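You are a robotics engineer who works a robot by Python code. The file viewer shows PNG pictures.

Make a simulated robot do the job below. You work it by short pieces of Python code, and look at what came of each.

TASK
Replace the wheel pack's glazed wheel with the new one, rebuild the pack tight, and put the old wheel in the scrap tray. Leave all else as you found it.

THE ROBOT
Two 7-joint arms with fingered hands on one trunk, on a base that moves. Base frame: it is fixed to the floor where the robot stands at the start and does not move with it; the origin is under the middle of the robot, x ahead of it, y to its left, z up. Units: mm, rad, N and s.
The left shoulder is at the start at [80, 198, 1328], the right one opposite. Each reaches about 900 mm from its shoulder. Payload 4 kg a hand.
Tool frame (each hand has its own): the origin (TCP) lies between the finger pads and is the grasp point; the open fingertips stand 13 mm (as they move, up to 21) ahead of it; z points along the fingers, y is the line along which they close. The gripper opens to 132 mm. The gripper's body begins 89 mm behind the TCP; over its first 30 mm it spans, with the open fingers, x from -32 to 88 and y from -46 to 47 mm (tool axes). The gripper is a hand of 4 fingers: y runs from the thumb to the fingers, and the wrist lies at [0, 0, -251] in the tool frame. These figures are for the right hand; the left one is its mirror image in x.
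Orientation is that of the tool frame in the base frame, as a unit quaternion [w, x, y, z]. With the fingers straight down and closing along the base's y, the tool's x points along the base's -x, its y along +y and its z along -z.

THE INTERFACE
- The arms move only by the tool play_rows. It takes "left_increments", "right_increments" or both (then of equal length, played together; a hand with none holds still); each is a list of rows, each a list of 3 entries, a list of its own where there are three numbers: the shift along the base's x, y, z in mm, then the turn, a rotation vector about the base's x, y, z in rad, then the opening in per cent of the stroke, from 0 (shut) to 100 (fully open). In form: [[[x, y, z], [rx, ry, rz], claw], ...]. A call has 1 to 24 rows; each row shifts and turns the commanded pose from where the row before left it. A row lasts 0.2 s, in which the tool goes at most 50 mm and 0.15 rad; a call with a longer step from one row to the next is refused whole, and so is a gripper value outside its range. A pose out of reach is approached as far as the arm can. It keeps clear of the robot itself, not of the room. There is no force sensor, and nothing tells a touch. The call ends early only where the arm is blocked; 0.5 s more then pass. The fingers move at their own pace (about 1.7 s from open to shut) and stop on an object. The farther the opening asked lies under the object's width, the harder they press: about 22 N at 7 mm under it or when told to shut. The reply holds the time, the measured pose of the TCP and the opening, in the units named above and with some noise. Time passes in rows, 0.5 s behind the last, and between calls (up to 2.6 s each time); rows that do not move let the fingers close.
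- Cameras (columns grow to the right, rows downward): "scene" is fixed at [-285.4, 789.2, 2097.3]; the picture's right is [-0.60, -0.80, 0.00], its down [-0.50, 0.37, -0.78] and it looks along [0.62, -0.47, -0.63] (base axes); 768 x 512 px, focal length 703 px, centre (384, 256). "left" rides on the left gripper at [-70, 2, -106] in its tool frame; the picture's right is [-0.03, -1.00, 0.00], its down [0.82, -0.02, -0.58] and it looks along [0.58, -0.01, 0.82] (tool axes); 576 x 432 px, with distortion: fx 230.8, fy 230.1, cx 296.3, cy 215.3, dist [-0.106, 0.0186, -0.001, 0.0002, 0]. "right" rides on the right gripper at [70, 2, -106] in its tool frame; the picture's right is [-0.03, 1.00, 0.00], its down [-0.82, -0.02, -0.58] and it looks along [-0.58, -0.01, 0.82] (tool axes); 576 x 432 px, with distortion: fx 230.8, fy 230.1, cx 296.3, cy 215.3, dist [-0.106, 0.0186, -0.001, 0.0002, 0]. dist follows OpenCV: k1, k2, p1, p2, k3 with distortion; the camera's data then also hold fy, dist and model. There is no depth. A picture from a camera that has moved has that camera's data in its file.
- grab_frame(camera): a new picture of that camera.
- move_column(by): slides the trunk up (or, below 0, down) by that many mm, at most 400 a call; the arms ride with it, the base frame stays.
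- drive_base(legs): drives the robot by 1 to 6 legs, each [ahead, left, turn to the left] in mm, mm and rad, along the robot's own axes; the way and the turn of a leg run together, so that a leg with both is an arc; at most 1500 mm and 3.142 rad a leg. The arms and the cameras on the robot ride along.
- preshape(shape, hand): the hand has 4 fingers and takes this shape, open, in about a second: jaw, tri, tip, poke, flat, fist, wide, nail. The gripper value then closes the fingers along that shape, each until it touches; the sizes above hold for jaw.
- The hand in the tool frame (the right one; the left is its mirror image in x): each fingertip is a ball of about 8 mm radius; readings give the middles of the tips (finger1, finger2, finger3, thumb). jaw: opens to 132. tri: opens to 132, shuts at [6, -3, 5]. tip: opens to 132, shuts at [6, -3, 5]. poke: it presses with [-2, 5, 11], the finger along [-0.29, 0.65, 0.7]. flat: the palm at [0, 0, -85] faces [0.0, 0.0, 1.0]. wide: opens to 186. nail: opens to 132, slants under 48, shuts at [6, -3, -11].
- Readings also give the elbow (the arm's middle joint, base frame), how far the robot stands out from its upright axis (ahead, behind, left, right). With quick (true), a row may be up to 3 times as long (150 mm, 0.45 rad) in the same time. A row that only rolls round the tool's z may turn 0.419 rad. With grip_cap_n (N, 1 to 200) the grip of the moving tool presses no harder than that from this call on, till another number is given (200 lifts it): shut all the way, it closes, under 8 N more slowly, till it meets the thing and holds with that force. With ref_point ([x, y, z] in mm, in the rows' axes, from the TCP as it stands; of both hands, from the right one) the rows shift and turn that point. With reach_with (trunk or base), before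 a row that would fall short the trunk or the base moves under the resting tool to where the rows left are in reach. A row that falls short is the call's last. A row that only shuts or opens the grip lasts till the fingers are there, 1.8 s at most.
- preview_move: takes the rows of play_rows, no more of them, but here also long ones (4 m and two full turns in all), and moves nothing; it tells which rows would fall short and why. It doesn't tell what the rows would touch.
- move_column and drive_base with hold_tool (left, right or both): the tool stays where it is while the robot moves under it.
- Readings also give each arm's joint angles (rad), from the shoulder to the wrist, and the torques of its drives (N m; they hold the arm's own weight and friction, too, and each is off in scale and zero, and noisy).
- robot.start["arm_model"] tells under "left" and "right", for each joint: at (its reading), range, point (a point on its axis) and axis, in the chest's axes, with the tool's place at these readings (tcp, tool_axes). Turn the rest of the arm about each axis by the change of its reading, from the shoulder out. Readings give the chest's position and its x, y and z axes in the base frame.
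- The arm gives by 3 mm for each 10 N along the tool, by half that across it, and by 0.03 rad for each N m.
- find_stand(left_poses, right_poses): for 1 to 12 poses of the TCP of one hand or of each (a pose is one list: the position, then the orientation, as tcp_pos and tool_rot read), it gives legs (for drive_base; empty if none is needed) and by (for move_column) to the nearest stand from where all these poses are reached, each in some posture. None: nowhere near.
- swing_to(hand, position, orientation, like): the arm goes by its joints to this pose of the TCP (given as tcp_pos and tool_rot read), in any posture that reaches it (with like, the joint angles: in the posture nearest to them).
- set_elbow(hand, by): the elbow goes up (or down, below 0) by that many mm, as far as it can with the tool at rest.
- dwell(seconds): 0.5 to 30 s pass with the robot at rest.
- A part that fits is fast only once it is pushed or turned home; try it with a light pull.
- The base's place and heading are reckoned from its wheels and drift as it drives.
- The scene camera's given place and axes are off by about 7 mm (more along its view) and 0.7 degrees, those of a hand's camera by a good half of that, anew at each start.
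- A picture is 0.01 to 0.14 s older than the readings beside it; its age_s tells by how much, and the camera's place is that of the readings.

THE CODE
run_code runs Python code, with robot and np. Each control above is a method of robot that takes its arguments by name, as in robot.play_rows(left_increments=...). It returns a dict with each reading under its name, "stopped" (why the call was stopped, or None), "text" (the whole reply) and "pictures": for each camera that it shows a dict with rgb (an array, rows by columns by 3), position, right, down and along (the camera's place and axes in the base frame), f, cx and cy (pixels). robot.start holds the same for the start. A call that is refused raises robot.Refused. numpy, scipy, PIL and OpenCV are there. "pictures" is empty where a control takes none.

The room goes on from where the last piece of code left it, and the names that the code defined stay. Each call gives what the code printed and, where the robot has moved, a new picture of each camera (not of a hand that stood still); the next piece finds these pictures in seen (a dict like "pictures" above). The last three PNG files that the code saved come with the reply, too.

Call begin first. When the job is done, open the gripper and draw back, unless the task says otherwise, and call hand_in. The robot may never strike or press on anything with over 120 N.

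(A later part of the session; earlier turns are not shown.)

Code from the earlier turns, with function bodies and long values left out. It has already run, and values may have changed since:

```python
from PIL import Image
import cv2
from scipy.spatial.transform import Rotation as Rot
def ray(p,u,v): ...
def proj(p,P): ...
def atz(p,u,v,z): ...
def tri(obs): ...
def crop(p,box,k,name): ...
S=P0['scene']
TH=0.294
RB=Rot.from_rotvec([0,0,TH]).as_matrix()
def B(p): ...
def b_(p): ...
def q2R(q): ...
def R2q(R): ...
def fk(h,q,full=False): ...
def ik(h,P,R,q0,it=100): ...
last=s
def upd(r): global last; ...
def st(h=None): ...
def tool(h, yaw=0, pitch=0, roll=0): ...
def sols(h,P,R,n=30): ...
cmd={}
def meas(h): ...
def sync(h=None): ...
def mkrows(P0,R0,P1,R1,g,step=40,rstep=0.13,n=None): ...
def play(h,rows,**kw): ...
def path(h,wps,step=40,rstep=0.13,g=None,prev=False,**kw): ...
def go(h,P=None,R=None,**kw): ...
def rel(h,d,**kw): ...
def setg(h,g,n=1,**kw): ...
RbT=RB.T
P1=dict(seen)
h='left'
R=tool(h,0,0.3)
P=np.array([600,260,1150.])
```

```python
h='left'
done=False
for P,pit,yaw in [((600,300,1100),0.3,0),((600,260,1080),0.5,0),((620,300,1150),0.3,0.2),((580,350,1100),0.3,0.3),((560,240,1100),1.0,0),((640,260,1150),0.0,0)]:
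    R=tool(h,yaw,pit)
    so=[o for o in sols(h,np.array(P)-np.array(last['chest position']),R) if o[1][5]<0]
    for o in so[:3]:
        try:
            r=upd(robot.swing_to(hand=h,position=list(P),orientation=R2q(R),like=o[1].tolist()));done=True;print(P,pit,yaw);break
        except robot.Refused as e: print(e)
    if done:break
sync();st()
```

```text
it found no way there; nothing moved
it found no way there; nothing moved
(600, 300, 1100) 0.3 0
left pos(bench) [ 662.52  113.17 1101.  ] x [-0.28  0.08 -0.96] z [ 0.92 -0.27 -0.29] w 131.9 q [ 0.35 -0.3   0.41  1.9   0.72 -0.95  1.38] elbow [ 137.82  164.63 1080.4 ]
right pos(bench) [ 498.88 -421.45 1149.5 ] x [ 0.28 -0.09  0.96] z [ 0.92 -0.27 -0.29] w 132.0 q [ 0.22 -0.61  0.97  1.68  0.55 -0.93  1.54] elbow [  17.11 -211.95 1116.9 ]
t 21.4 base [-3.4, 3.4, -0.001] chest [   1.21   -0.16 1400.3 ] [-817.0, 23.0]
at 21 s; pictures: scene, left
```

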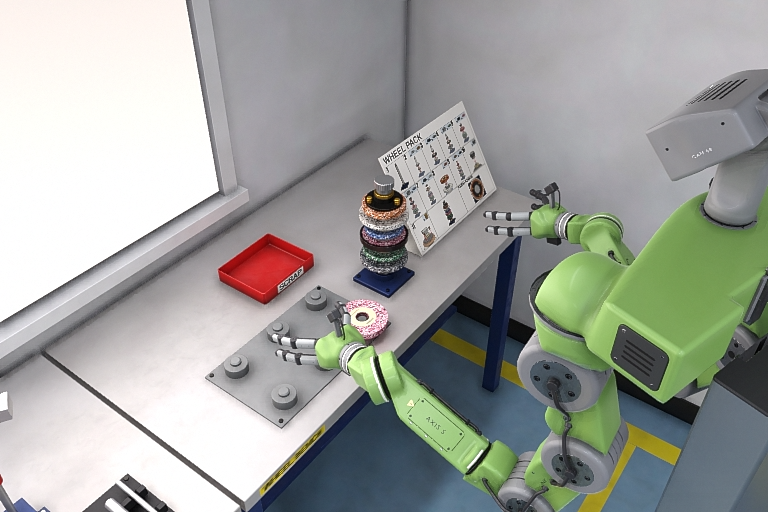

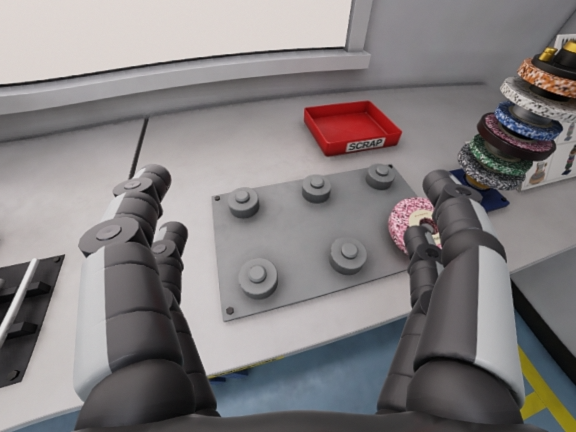

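```python
P2=dict(seen)
r=upd(robot.drive_base(legs=[[0,0,TH],[0,-280,0],[120,0,0]]))
sync();st()
```

```text
left pos(bench) [ 723.23   27.6  1099.8 ] x [-0.29 -0.   -0.96] z [ 0.96  0.01 -0.29] w 131.9 q [ 0.35 -0.3   0.41  1.9   0.72 -0.95  1.38] elbow [ 207.5   -75.57 1076.3 ]
right pos(bench) [ 728.57 -531.74 1150.4 ] x [0.29 0.   0.96] z [ 0.96  0.01 -0.29] w 132.0 q [ 0.22 -0.61  0.97  1.68  0.55 -0.93  1.53] elbow [ 205.67 -476.76 1118.2 ]
t 26.1 base [199.1, -230.5, 0.304] chest [ 129.14 -277.11 1399.9 ] [-809.0, 31.0]
at 26 s; pictures: scene, right, left
```

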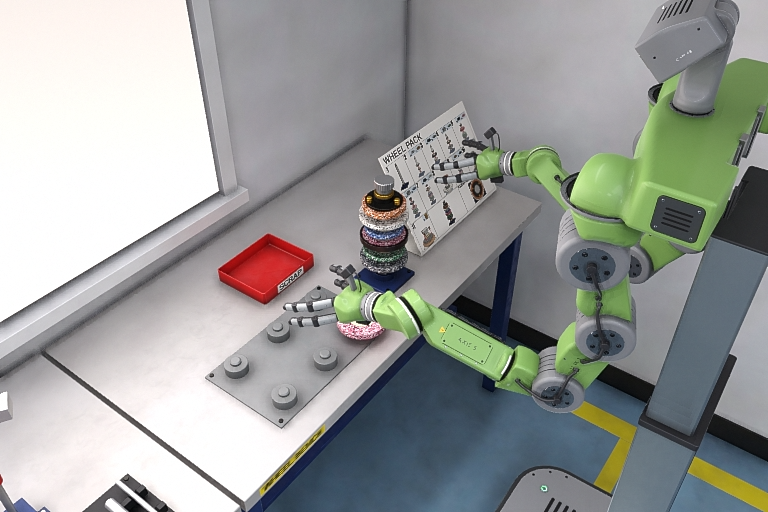

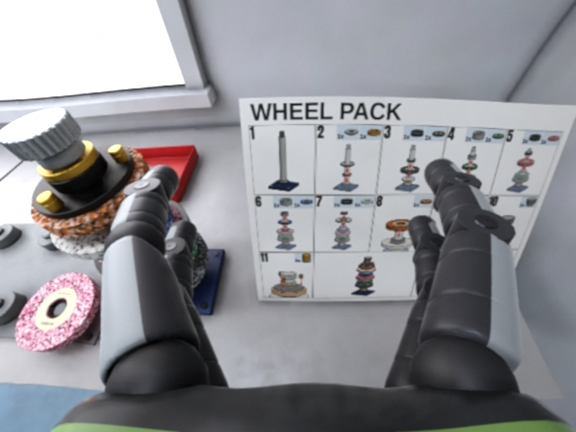

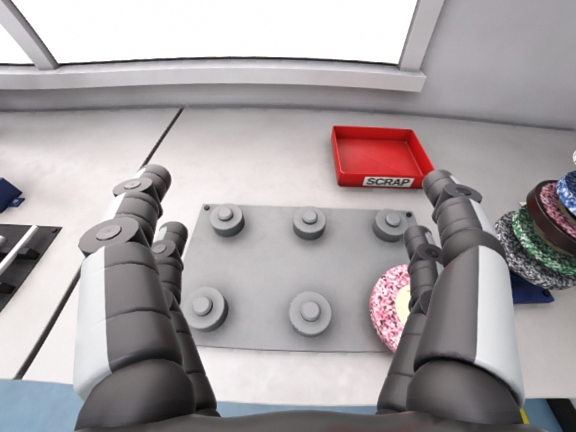

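```python
P3=dict(seen)
def trib(obs):
    X,e=tri(obs);return b_(X),np.array(e)
print(trib([(P3['right'],240,98),(P1['right'],251,44),(S,378,158)]))
print(trib([(P3['right'],259,301),(P1['right'],282,197),(S,422,256)]))
print(trib([(P1['right'],441,30),(S,462,101)]))
print(trib([(P1['right'],157,48),(P3['right'],37,125),(S,384,180)]))
```

```text
(array([ 930.71, -462.83, 1123.75]), array([5.01, 2.17, 4.78]))
(array([ 769.3 , -461.28,  864.29]), array([ 6.26,  4.79, 10.51]))
(array([ 941.37, -914.31, 1115.5 ]), array([5.08, 5.08]))
(array([ 806.28, -322.55, 1171.14]), array([3.93, 4.52, 7.16]))
at 26 s; pictures: none, as the robot has not moved
```

```python
h='right'
def shot(c):
    return robot.grab_frame(camera=c)['pictures'][c]
def avgshot(c,n=4):
    ps=[shot(c) for i in range(n)];p=dict(ps[0])
    p['rgb']=np.mean([q['rgb'] for q in ps],0).round().astype(np.uint8)
    for k in ['position','right','down','along']: p[k]=np.mean([q[k] for q in ps],0)
    return p
path(h,[((740,-600,1060),tool(h,0,0.15)),((810,-600,1020),None)])
A1=avgshot('right')
path(h,[((810,-770,1020),None)])
A2=avgshot('right')
st(h)
crop(A1,(100,0,500,300),3.5,'a.png');crop(A2,(100,0,500,300),3.5,'b.png')
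```

```text
right pos(bench) [ 810.42 -770.4  1022.8 ] x [ 0.15 -0.    0.99] z [ 0.99  0.   -0.15] w 132.0 q [ 0.71  0.29  0.21  0.99  1.64 -0.81  0.27] elbow [ 328.3  -576.26 1122.5 ]
t 29.9 base [198.8, -230.5, 0.304] chest [ 127.78 -278.16 1413.1 ] [-824.0, 16.0]
at 30 s; pictures: scene, right, a.png, b.png
```

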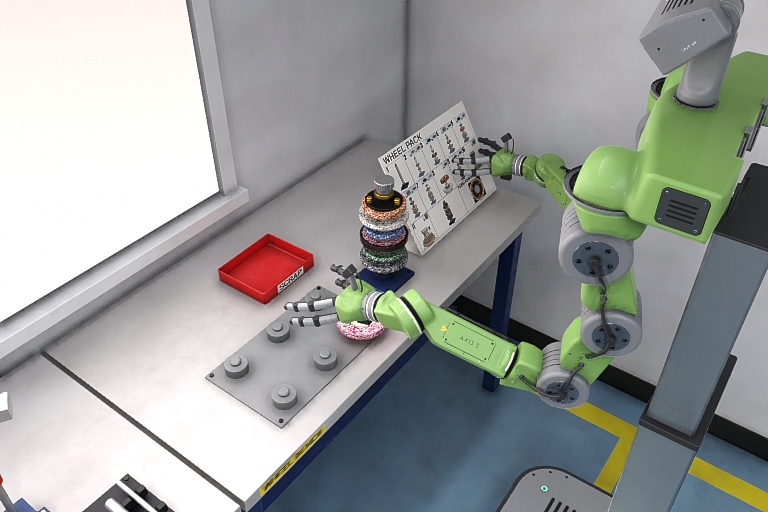

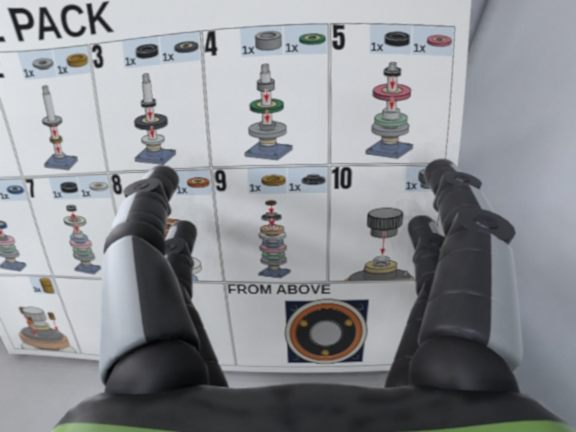

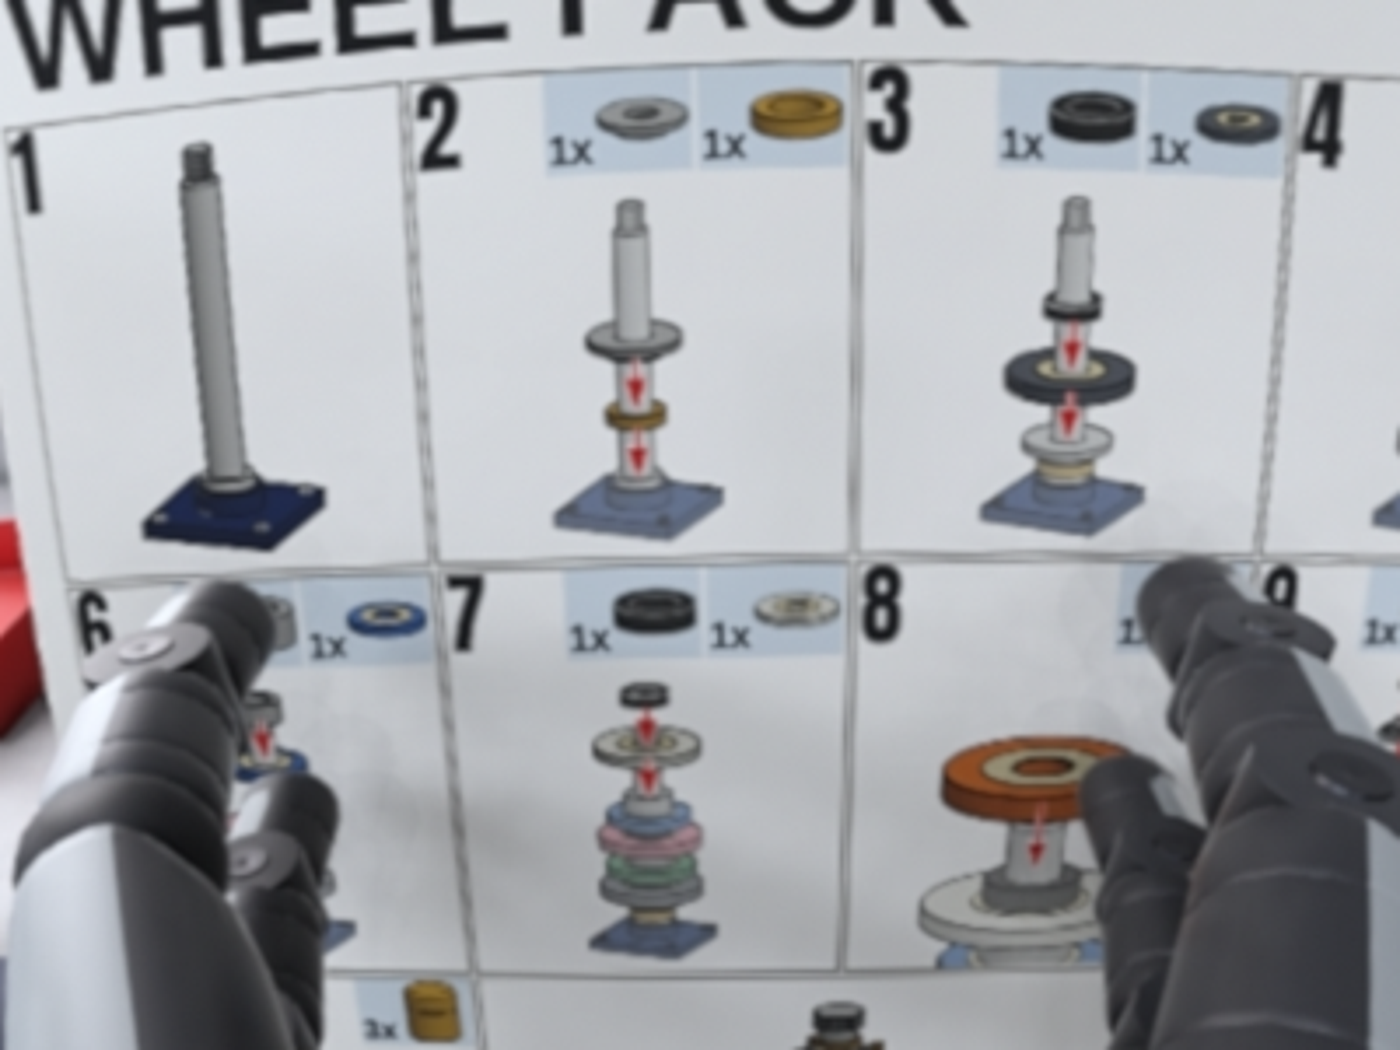

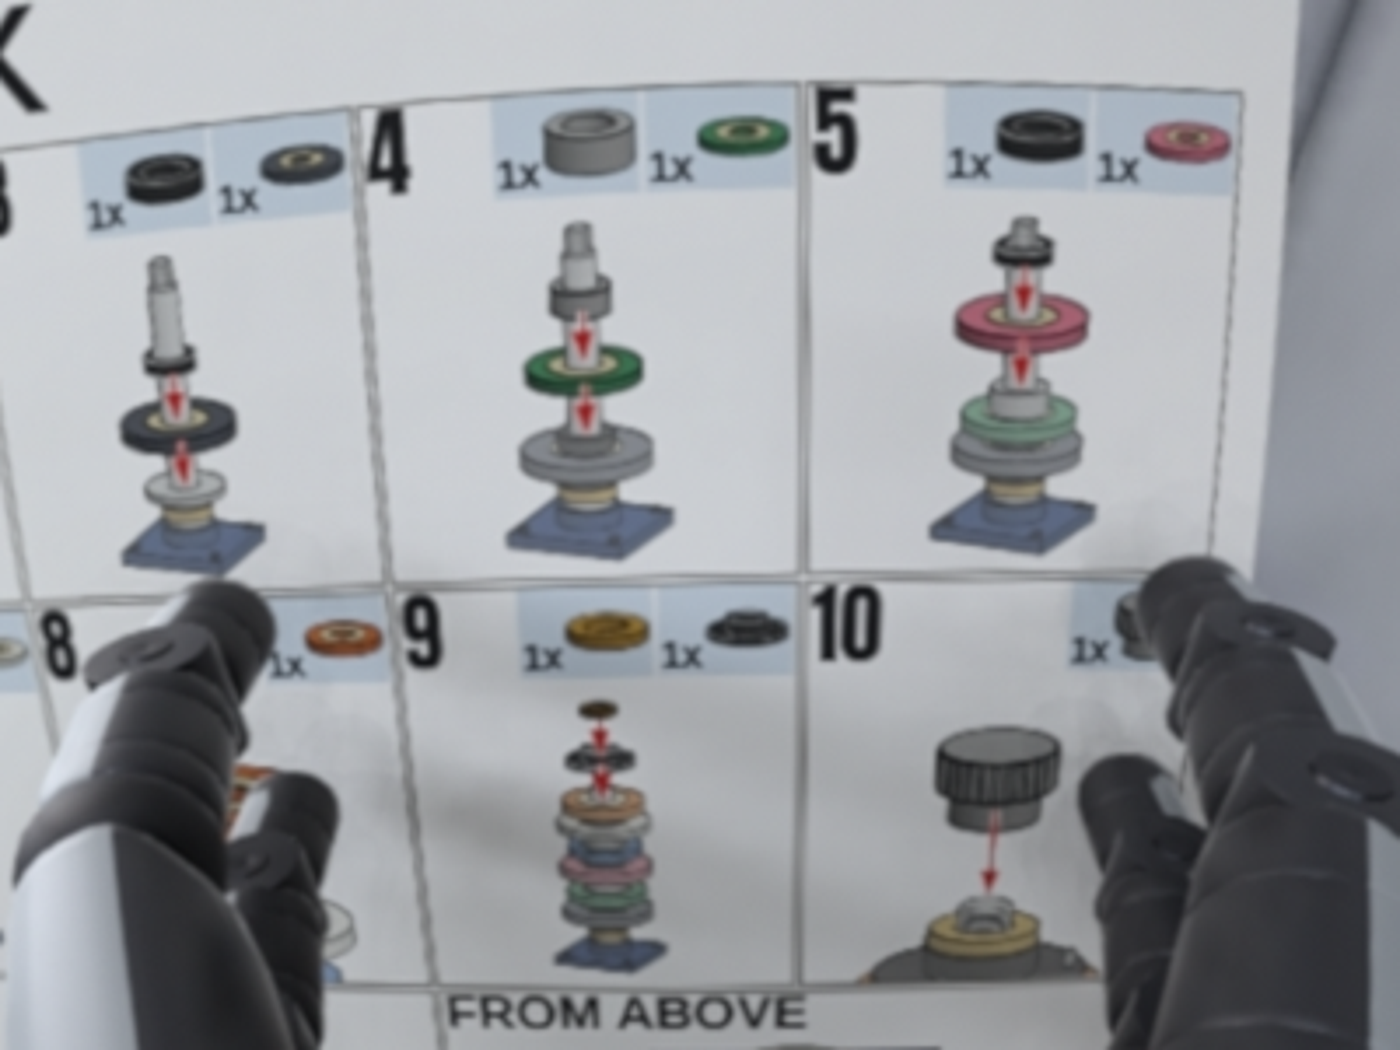

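```python
crop(A2,(210,250,400,380),6,'c.png')
path(h,[((760,-680,945),None)])
A3=avgshot('right')
path(h,[((760,-540,945),None)])
A4=avgshot('right')
st(h)
crop(A3,(100,0,500,300),3.5,'a.png');crop(A4,(100,0,500,300),3.5,'b.png')
```

```text
right pos(bench) [ 762.12 -538.97  945.3 ] x [ 0.15 -0.    0.99] z [ 0.99  0.   -0.15] w 132.0 q [ 0.22 -0.12  0.13  1.36  1.81 -0.24 -0.15] elbow [ 226.07 -477.71 1078.6 ]
t 33.3 base [198.8, -230.5, 0.304] chest [ 126.2  -277.16 1413.6 ] [-824.0, 16.0]
at 33 s; pictures: scene, right, c.png, a.png, b.png
```

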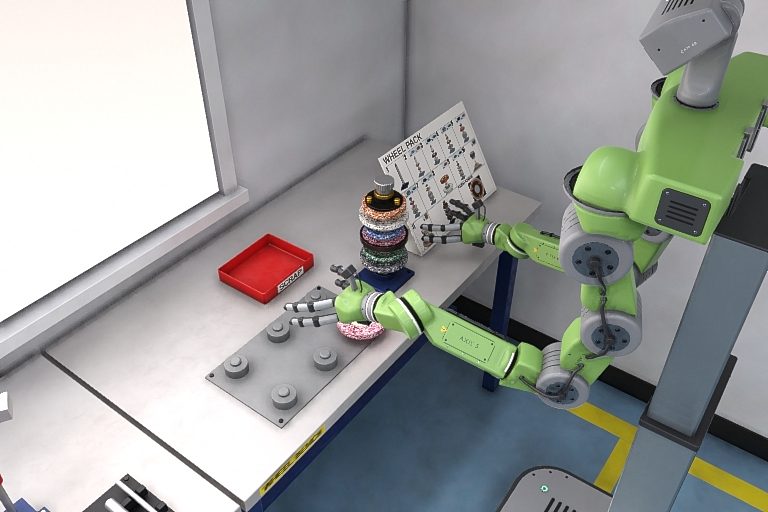

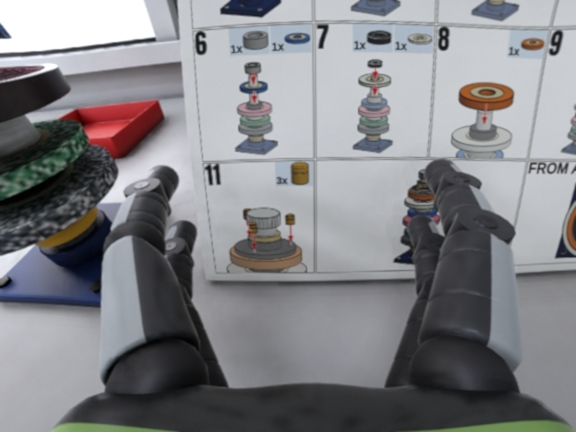

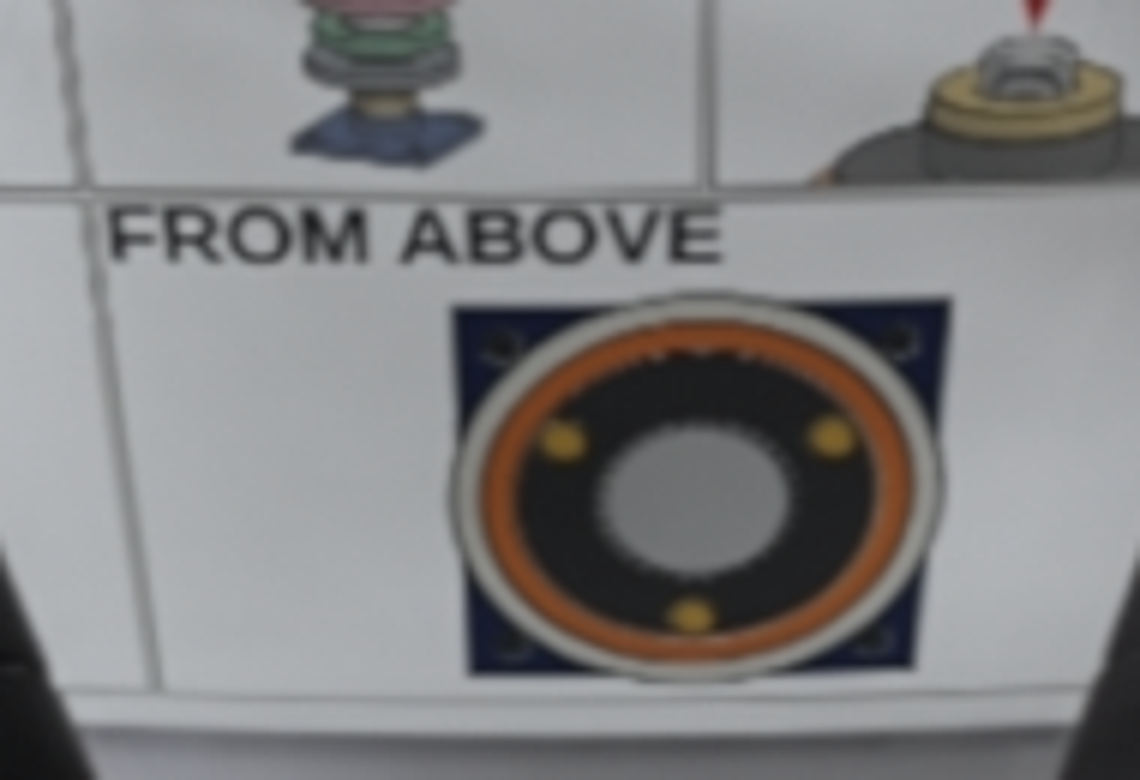

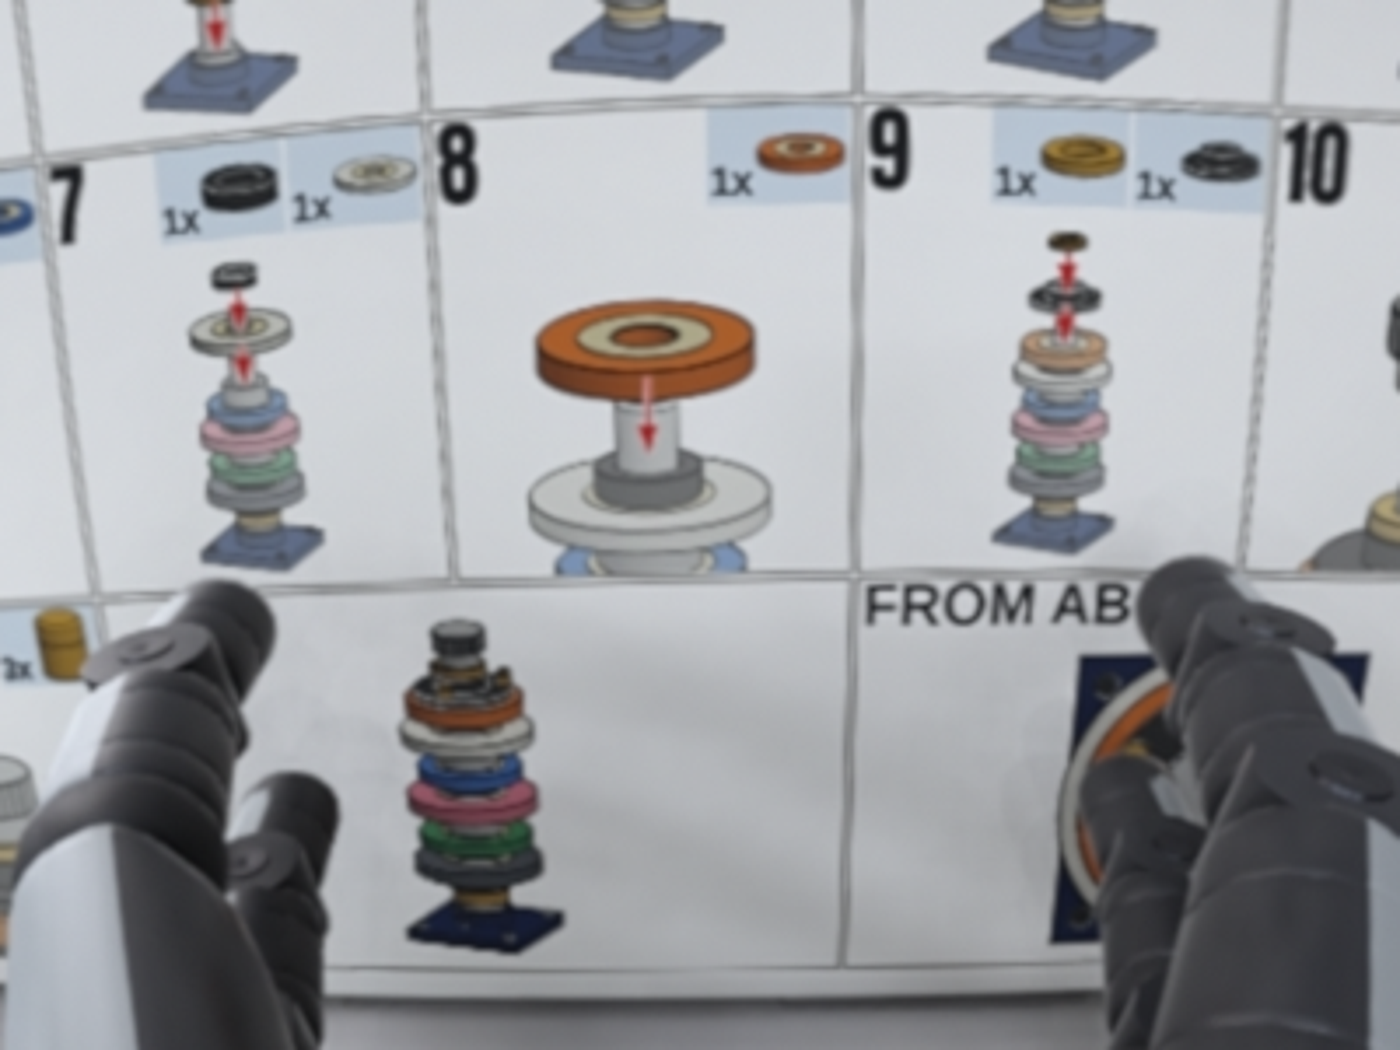

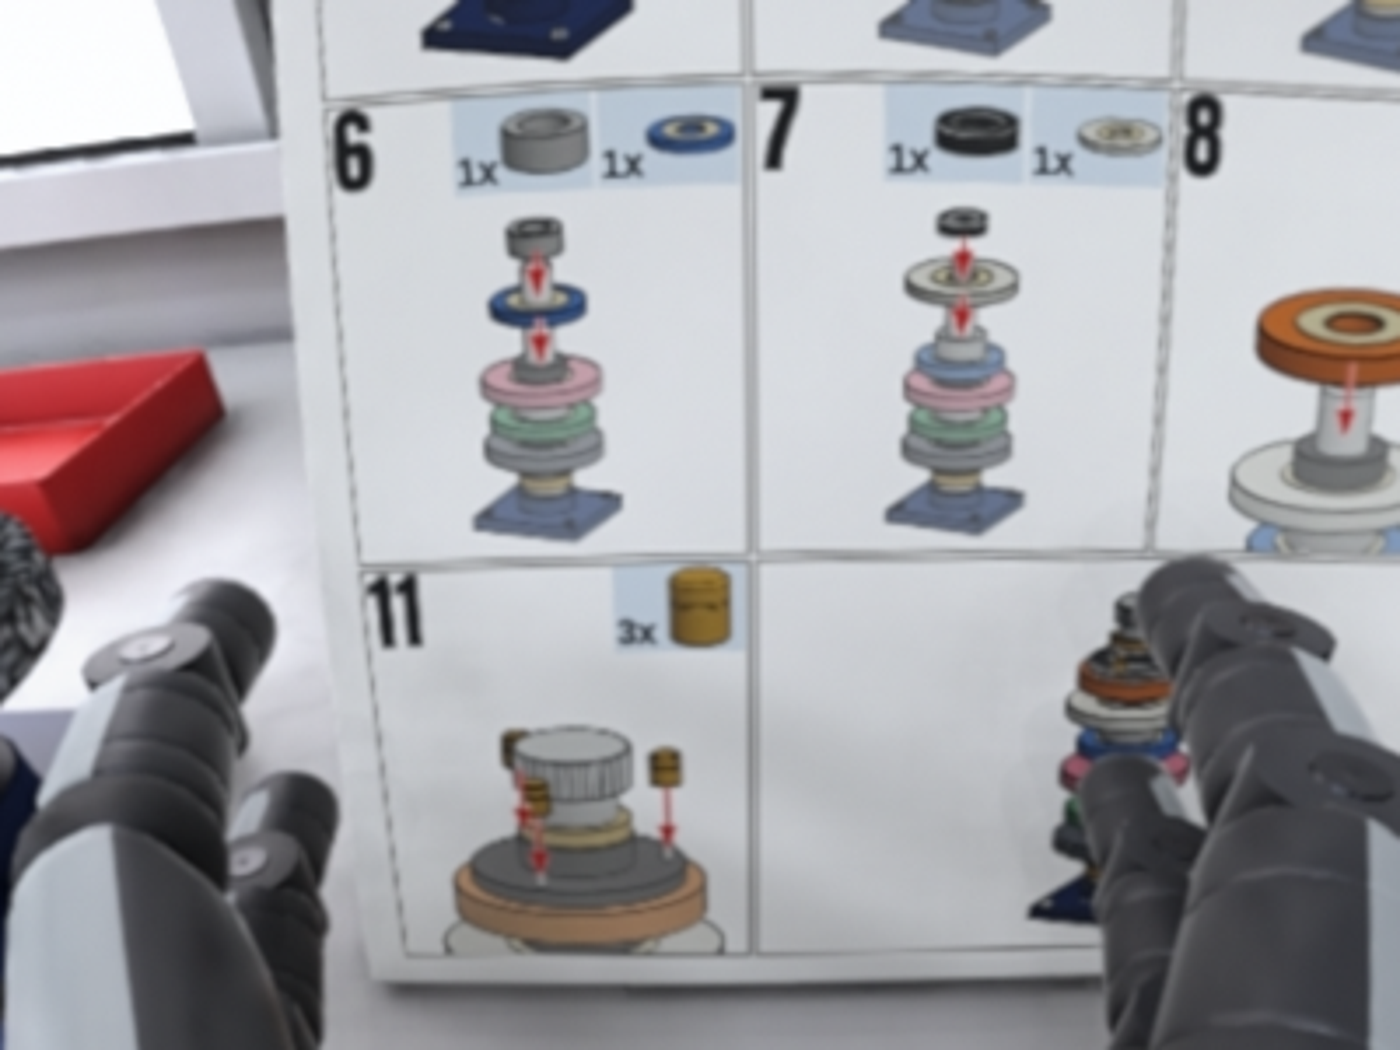

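```python
h='right'
views=[]
def view(h,tag=''):
    p=avgshot(h,3);p['tag']=tag;p['hand']=h;p['tcp']=meas(h);views.append(p);return p
path(h,[((680,-539,960),None),((700,-328,960),tool(h,0,0))])
V1=view(h)
go(h,(720,-328,1030));V2=view(h)
go(h,(730,-328,1110));V3=view(h)
st(h)
for V,n in [(V1,'a'),(V2,'b'),(V3,'c')]: crop(V,(130,0,470,330),3.5,n+'.png')
```

```text
time_s: 35.8
left_tcp_pos: [682.8, 236.3, 1100.2]
left_tool_rot: [0.587, -0.123, 0.795, 0.09]
left_grip_width: 131.9
left_shape: jaw
left_fingertips: [[-17.3, 74.9, 5.2], [17.5, 73.9, 4.9], [18.0, -74.1, 4.9], [-18.3, -74.7, 4.3]]
left_joint angles: [0.353, -0.398, 0.583, 1.78, 0.728, -0.902, 1.339]
left_joint torques: [-0.04, 5.86, 10.56, 7.74, 0.47, 0.94, -0.05]
left_elbow: [218.0, -17.6, 1090.7]
right_tcp_pos: [794.5, -258.8, 959.8]
right_tool_rot: [-0.099, 0.736, 0.11, 0.66]
right_grip_width: 132.0
right_shape: jaw
right_fingertips: [[18.3, 74.1, 5.7], [-18.1, 73.7, 4.5], [-17.6, -74.5, 5.9], [17.7, -73.8, 4.7]]
right_joint angles: [0.026, -0.403, 0.202, 1.59, 2.876, -0.089, -1.264]
right_joint torques: [0.96, 3.75, 6.69, 6.6, 0.01, -1.08, 0.02]
right_elbow: [272.1, -412.0, 1077.0]
right hand out of reach, approached as far as the arm can: row 5 (row 5: joint 5 at its end (1 is at the shoulder); short by 10.0 mm and 0.017 rad)
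right joints allow a turn about the tool's z of: [4.189, -1.92]
trunk travel left (down, up): [-824.0, 16.0]
robot x, y, heading: [198.8, -230.5, 0.304]
stands out: [621.0, 275.0, 383.0, 288.0]
chest position: [200.4, -228.2, 1403.8]
chest axes: [[0.9544, 0.2986, -0.0008], [-0.2986, 0.9544, -0.0002], [0.0007, 0.0004, 1.0]]
time_s: 36.5
left_tcp_pos: [682.9, 236.3, 1100.1]
left_tool_rot: [0.587, -0.122, 0.795, 0.089]
left_grip_width: 131.9
left_shape: jaw
left_fingertips: [[-17.3, 74.9, 5.2], [17.5, 73.9, 4.9], [18.0, -74.1, 4.9], [-18.3, -74.7, 4.3]]
left_joint angles: [0.353, -0.457, 0.698, 1.723, 0.728, -0.902, 1.339]
left_joint torques: [0.1, 6.17, 10.91, 8.01, 0.44, 0.93, -0.03]
left_elbow: [218.0, -17.6, 1090.7]
right_tcp_pos: [795.4, -250.4, 965.2]
right_tool_rot: [-0.102, 0.736, 0.114, 0.66]
right_grip_width: 132.0
right_shape: jaw
right_fingertips: [[18.3, 74.1, 5.7], [-18.1, 73.7, 4.5], [-17.6, -74.5, 5.9], [17.7, -73.8, 4.7]]
right_joint angles: [0.002, -0.382, 0.15, 1.672, 2.827, -0.024, -1.244]
right_joint torques: [0.82, 3.82, 6.74, 7.03, 0.09, -1.05, -0.04]
right_elbow: [270.2, -411.7, 1067.0]
right hand out of reach, approached as far as the arm can: row 1 (row 1: joint 5 at its end (1 is at the shoulder); short by 24.0 mm and 0.017 rad)
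right joints allow a turn about the tool's z of: [4.189, -2.094]
trunk travel left (down, up): [-813.0, 27.0]
robot x, y, heading: [198.8, -230.5, 0.304]
stands out: [621.0, 275.0, 383.0, 280.0]
chest position: [201.1, -229.5, 1395.6]
chest axes: [[0.9544, 0.2986, -0.0009], [-0.2986, 0.9544, -0.0001], [0.0008, 0.0004, 1.0]]
right pos(bench) [ 732.68 -326.32 1110.8 ] x [0.11 0.   0.99] z [ 0.99  0.02 -0.11] w 132.0 q [-0.47 -0.22  0.3   1.87  2.14  0.76 -1.03] elbow [ 217.32 -469.   1065.1 ]
t 39.1 base [198.8, -230.5, 0.304] chest [ 126.05 -277.64 1391.1 ] [-805.0, 35.0]
at 39 s; pictures: scene, right, a.png, b.png, c.png
```

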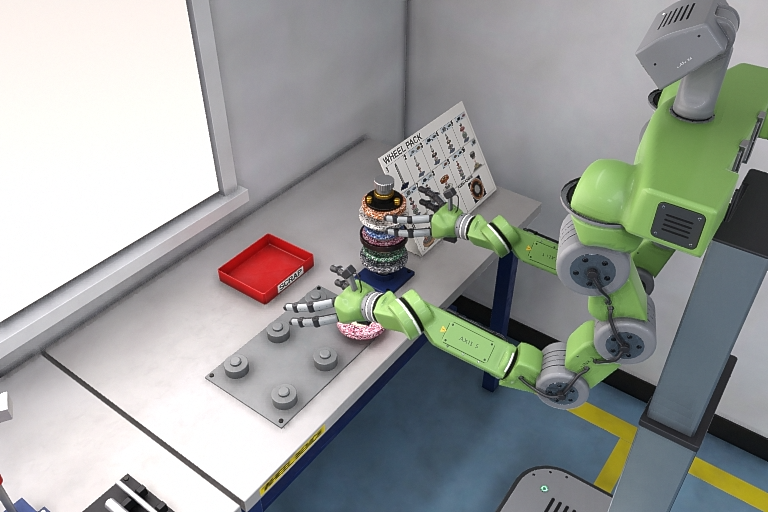

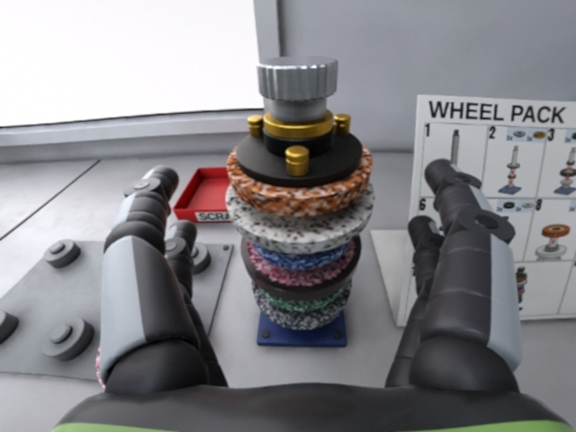

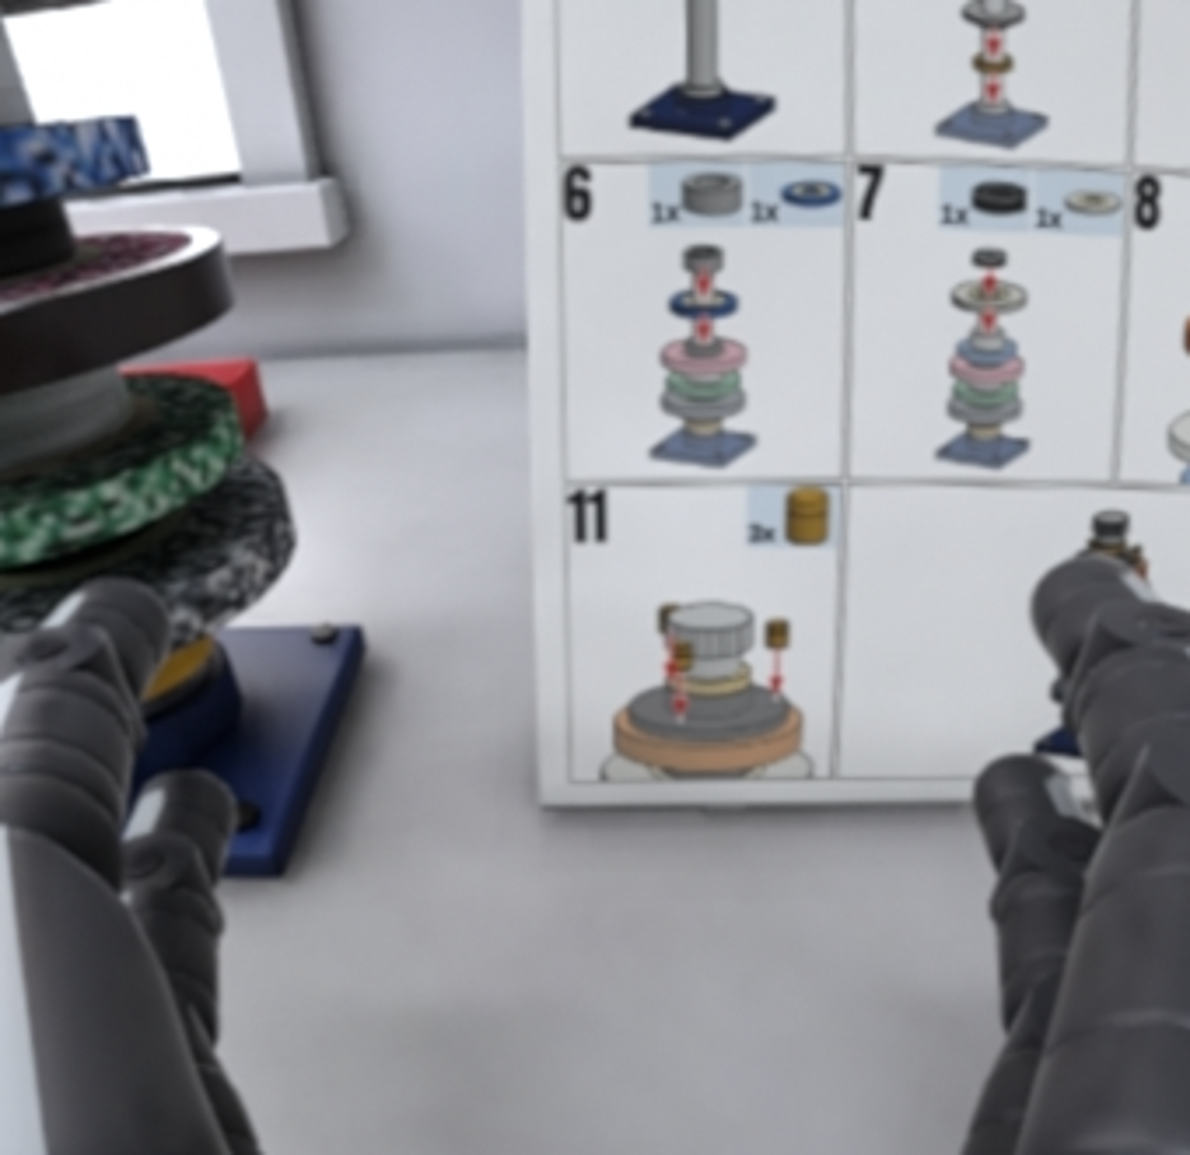

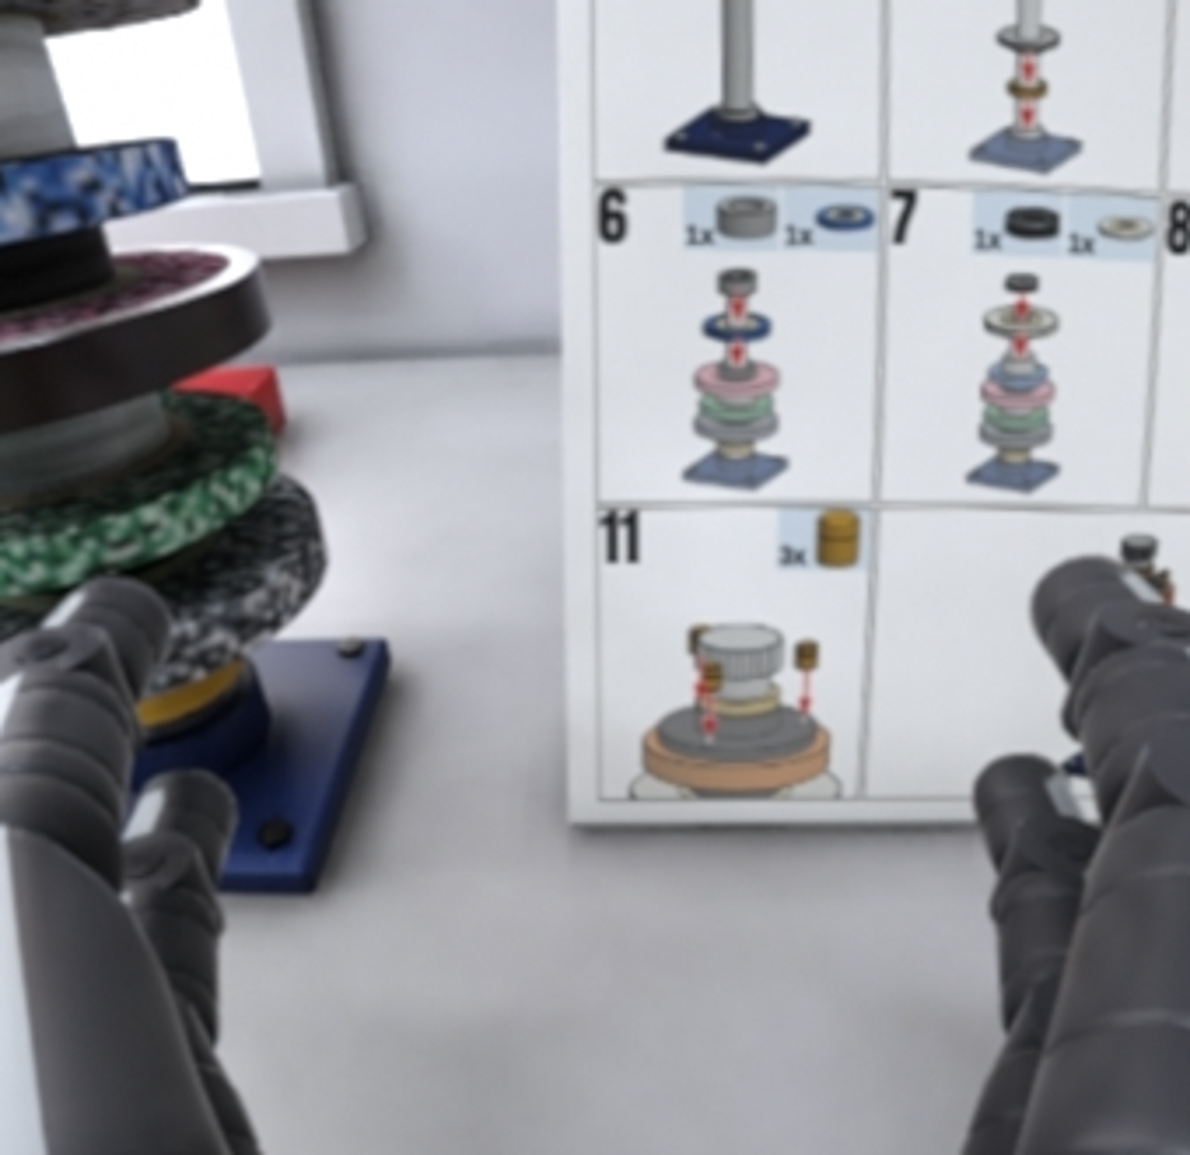

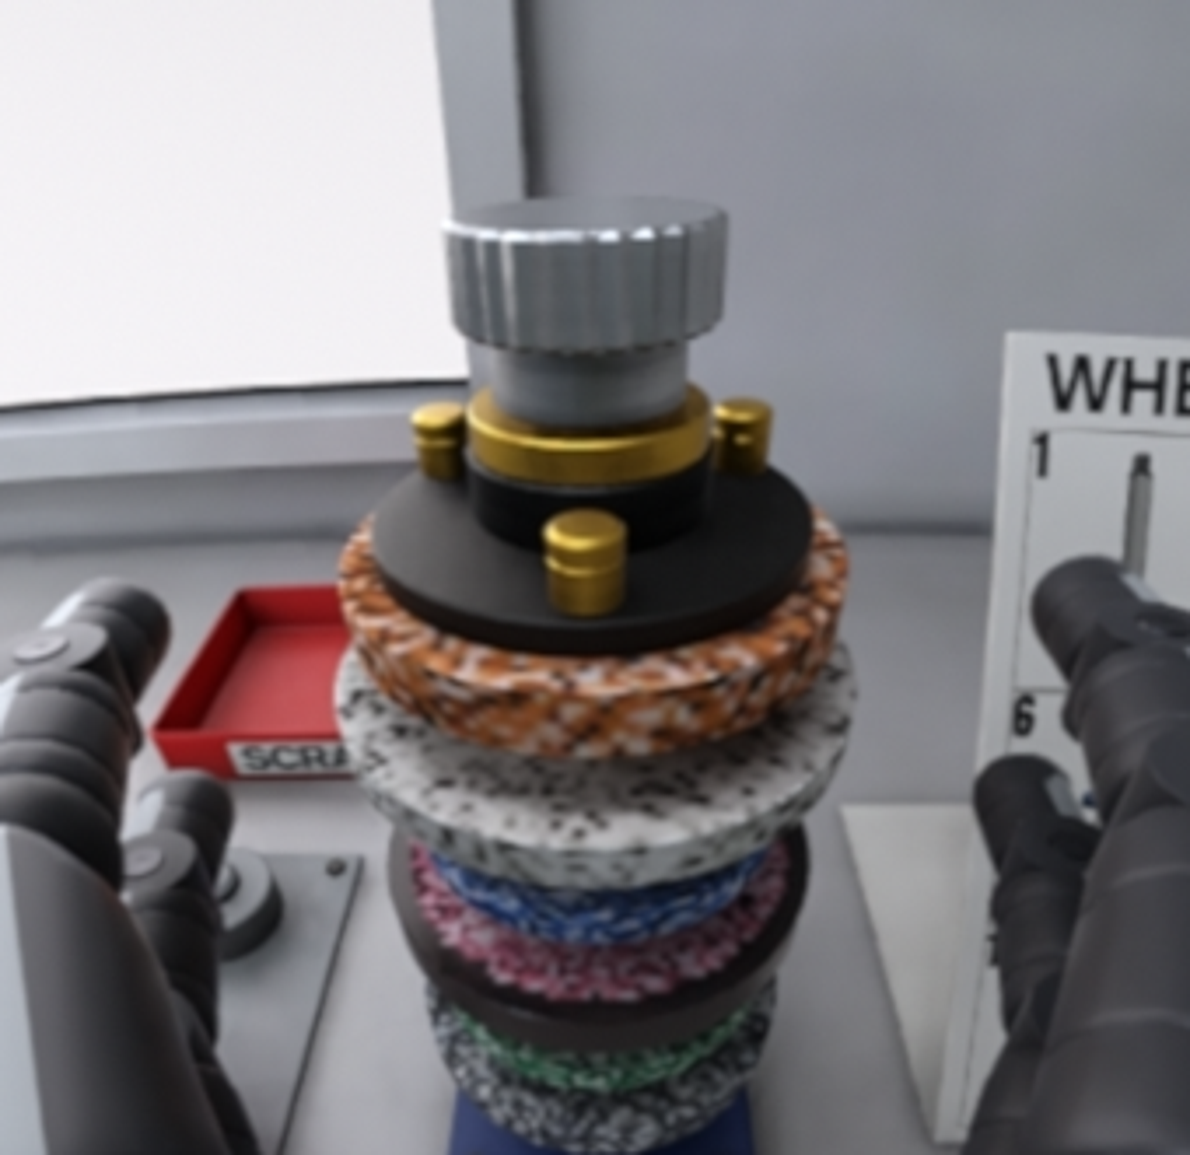

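```python
def play(h,rows,**kw):
    for i in range(0,len(rows),24):
        r=upd(robot.play_rows(**{h+'_increments':rows[i:i+24]},**kw))
        if r.get('stopped') or 'short' in r['text']:
            print([l for l in r['text'].split('\n') if 'short' in l or 'stop' in l or 'block' in l]);sync(h);st(h);raise RuntimeError('move fell short')
    return True
def projb(p,P): return proj(p,(RB@np.atleast_2d(P).T).T)
def circ(c,z,r,n=72):
    a=np.linspace(0,2*np.pi,n+1);return np.c_[c[0]+r*np.cos(a),c[1]+r*np.sin(a),np.full(n+1,z)]
def over(p,box,k,name,curves=[],pts=[],grid=False):
    im=Image.fromarray(p['rgb']).crop(box);im=np.array(im.resize((int(im.width*k),int(im.height*k)),Image.BICUBIC))
    for C in curves:
        uv=(projb(p,C)+OFF-np.array(box[:2]))*k
        for u in uv: cv2.circle(im,(int(u[0]),int(u[1])),1,(255,0,0),-1)
    for P in pts:
        u=((projb(p,P)+OFF-np.array(box[:2]))*k)[0];cv2.drawMarker(im,(int(u[0]),int(u[1])),(0,255,0),cv2.MARKER_CROSS,12,1)
    Image.fromarray(im).save(name)
OFF=0.0
def edge_r(p,u,v,c):
    o,d=ray(p,u,v);o=b_(o);d=b_(d)
    k=((c[0]-o[0])*d[0]+(c[1]-o[1])*d[1])/(d[0]**2+d[1]**2);X=o+k*d
    return np.hypot(X[0]-c[0],X[1]-c[1]),X[2]
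f=lambda x,y:(130+x/3.5,y/3.5)
print(trib([(V3,*f(587,215)),(P3['right'],38,126),(P1['right'],156,48)]))
print(trib([(V3,*f(587,530)),(P3['right'],46,198),(P1['right'],167,88)]))
for n,l,r_ in [('nut',(444,225),(729,218)),('washer',(468,410),(711,405)),('flange',(372,530),(813,520)),('orange',(337,570),(850,560)),('white',(334,700),(857,690)),('pink',(388,860),(808,860))]:
    print(n,edge_r(V3,*f(*l),(806,-323)),edge_r(V3,*f(*r_),(806,-323)))
```

```text
(array([ 797.18, -326.64, 1171.03]), array([2.78, 0.84, 3.25]))
(array([ 756.95, -327.42, 1131.36]), array([1.02, 0.33, 1.21]))
nut (np.float64(20.62620107366852), np.float64(1171.350699443071)) (np.float64(31.600373162155652), np.float64(1171.4052817871466))
washer (np.float64(19.845101126030237), np.float64(1136.9638759745678)) (np.float64(30.557543736719175), np.float64(1137.259769699518))
flange (np.float64(43.599308033177934), np.float64(1115.2398587321443)) (np.float64(54.0191095236489), np.float64(1116.6462502440838))
orange (np.float64(52.70413283333618), np.float64(1108.7786291981045)) (np.float64(62.975637785058275), np.float64(1110.329271166446))
white (np.float64(60.648838688730756), np.float64(1077.5664051990734)) (np.float64(70.45041027035991), np.float64(1080.2501845185514))
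pink (np.float64(58.69276492649421), np.float64(1018.473940070023)) (np.float64(68.85951891077788), np.float64(1019.8191370517872))
at 39 s; pictures: none, as the robot has not moved
```

```python
h='right'
def chest():
    return np.array(last['chest position']),np.array(last['chest axes']).T
def tochest(P,R):
    c,A=chest();return A.T@(B(P)-c),A.T@RB@R
def swing(h,P,R,neg=True,like=None):
    Pc,Rc=tochest(P,R)
    so=[o[1] for o in sols(h,Pc,Rc) if (o[1][5]<0)==neg] if like is None else [np.array(like)]
    for q in so[:6]:
        try:
            upd(robot.swing_to(hand=h,position=B(P).tolist(),orientation=R2q(RB@R),like=q.tolist()));sync();cmd[h]=(np.array(P,float),R);return True
        except robot.Refused as e: print(e)
    raise RuntimeError('no swing')
p,R=fk(h,last['right_joint angles']);c,A=chest();print(b_(A@p+c),meas(h)[0])
go(h,(640,-400,1170))
st(h)
swing(h,(620,-450,1200),tool(h,0.1,0.5))
st(h)
```

```text
[ 730.86 -327.74 1111.78] [ 732.68 -326.32 1110.8 ]
right pos(bench) [ 640.33 -400.12 1171.9 ] x [0.11 0.   0.99] z [ 0.99  0.02 -0.11] w 132.0 q [-0.35 -0.59  0.42  2.24  2.39  0.8  -1.3 ] elbow [ 122.93 -505.72 1087.2 ]
t 40.4 base [198.8, -230.5, 0.304] chest [ 125.64 -277.62 1399.6 ] [-808.0, 32.0]
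right pos(bench) [ 619.61 -451.63 1199.2 ] x [0.47 0.05 0.88] z [ 0.88  0.08 -0.48] w 132.0 q [-0.   -0.81  1.    2.14  0.51 -1.49  1.94] elbow [ 155.54 -474.95 1134.4 ]
t 44.1 base [198.8, -230.5, 0.304] chest [ 125.89 -277.49 1410.5 ] [-808.0, 32.0]
at 44 s; pictures: scene, right
```

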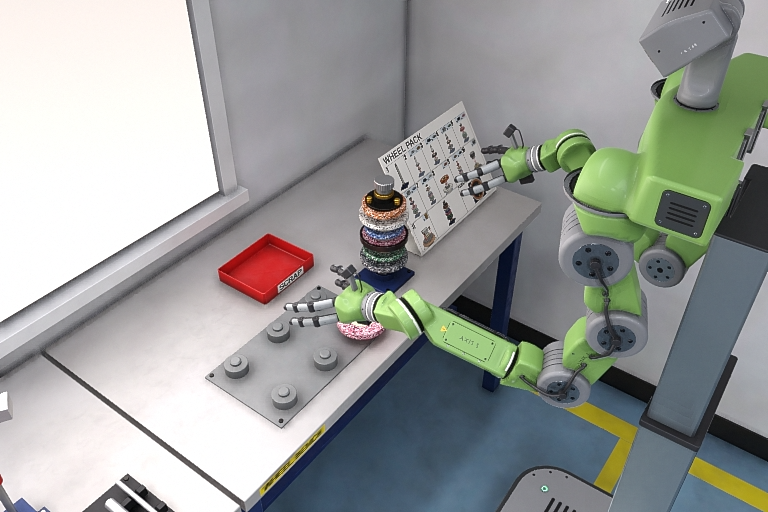

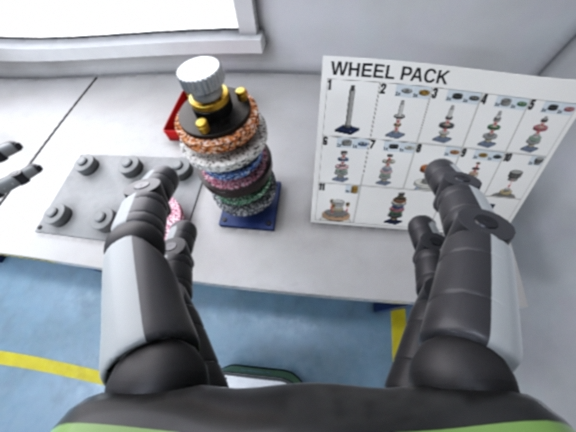

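```python
h='right'
view(h)
go(h,(700,-380,1235),tool(h,0.2,0.7));view(h)
go(h,(790,-327,1235),tool(h,0,0.96));T1=view(h);st(h)
go(h,(760,-327,1230),tool(h,0,1.45));view(h);st(h)
r=path(h,[((770,-327,1230),tool(h,0,1.5,1.5)),((770,-327,1230),tool(h,0,1.5,3.0))],prev=True)
r=path(h,[((770,-327,1230),tool(h,0,1.5,-1.5)),((770,-327,1230),tool(h,0,1.5,-3.0))],prev=True)
crop(T1,(170,100,420,330),4.5,'a.png')
```

```text
right pos(bench) [ 791.49 -326.36 1234.8 ] x [0.82 0.01 0.57] z [ 0.57 -0.   -0.82] w 132.0 q [-0.32  0.21  1.24  0.82  0.52 -2.08  2.52] elbow [ 403.14 -408.45 1270.8 ]
t 46.4 base [198.8, -230.5, 0.304] chest [ 127.94 -276.23 1419.7 ] [-827.0, 13.0]
right pos(bench) [ 760.71 -326.55 1230.8 ] x [ 0.99 -0.    0.12] z [ 0.12 -0.   -0.99] w 132.0 q [-0.27  0.66  1.19  0.2   0.98 -2.53  2.84] elbow [ 452.9  -407.32 1370.2 ]
t 47.9 base [198.8, -230.5, 0.304] chest [ 128.49 -276.5  1420.7 ] [-827.0, 13.0]
right hand would fall short: row 1, 2 (row 1: joint 4, 7 at its end (1 is at the shoulder); short by 7.0 mm and 1.222 rad; another posture of the arm reaches the last pose; with reach_with the robot looks for a place from which the rows are in reach)
right fingertips at the last pose, as now bent (base frame): [[785.0, -30.0, 1223.0], [817.0, -15.0, 1226.0], [880.0, -149.0, 1227.0], [847.0, -164.0, 1225.0]]
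every row is in reach
right fingertips at the last pose, as now bent (base frame): [[803.0, -19.0, 1225.0], [839.0, -14.0, 1227.0], [861.0, -160.0, 1226.0], [826.0, -166.0, 1223.0]]
at 48 s; pictures: scene, right, a.png
```

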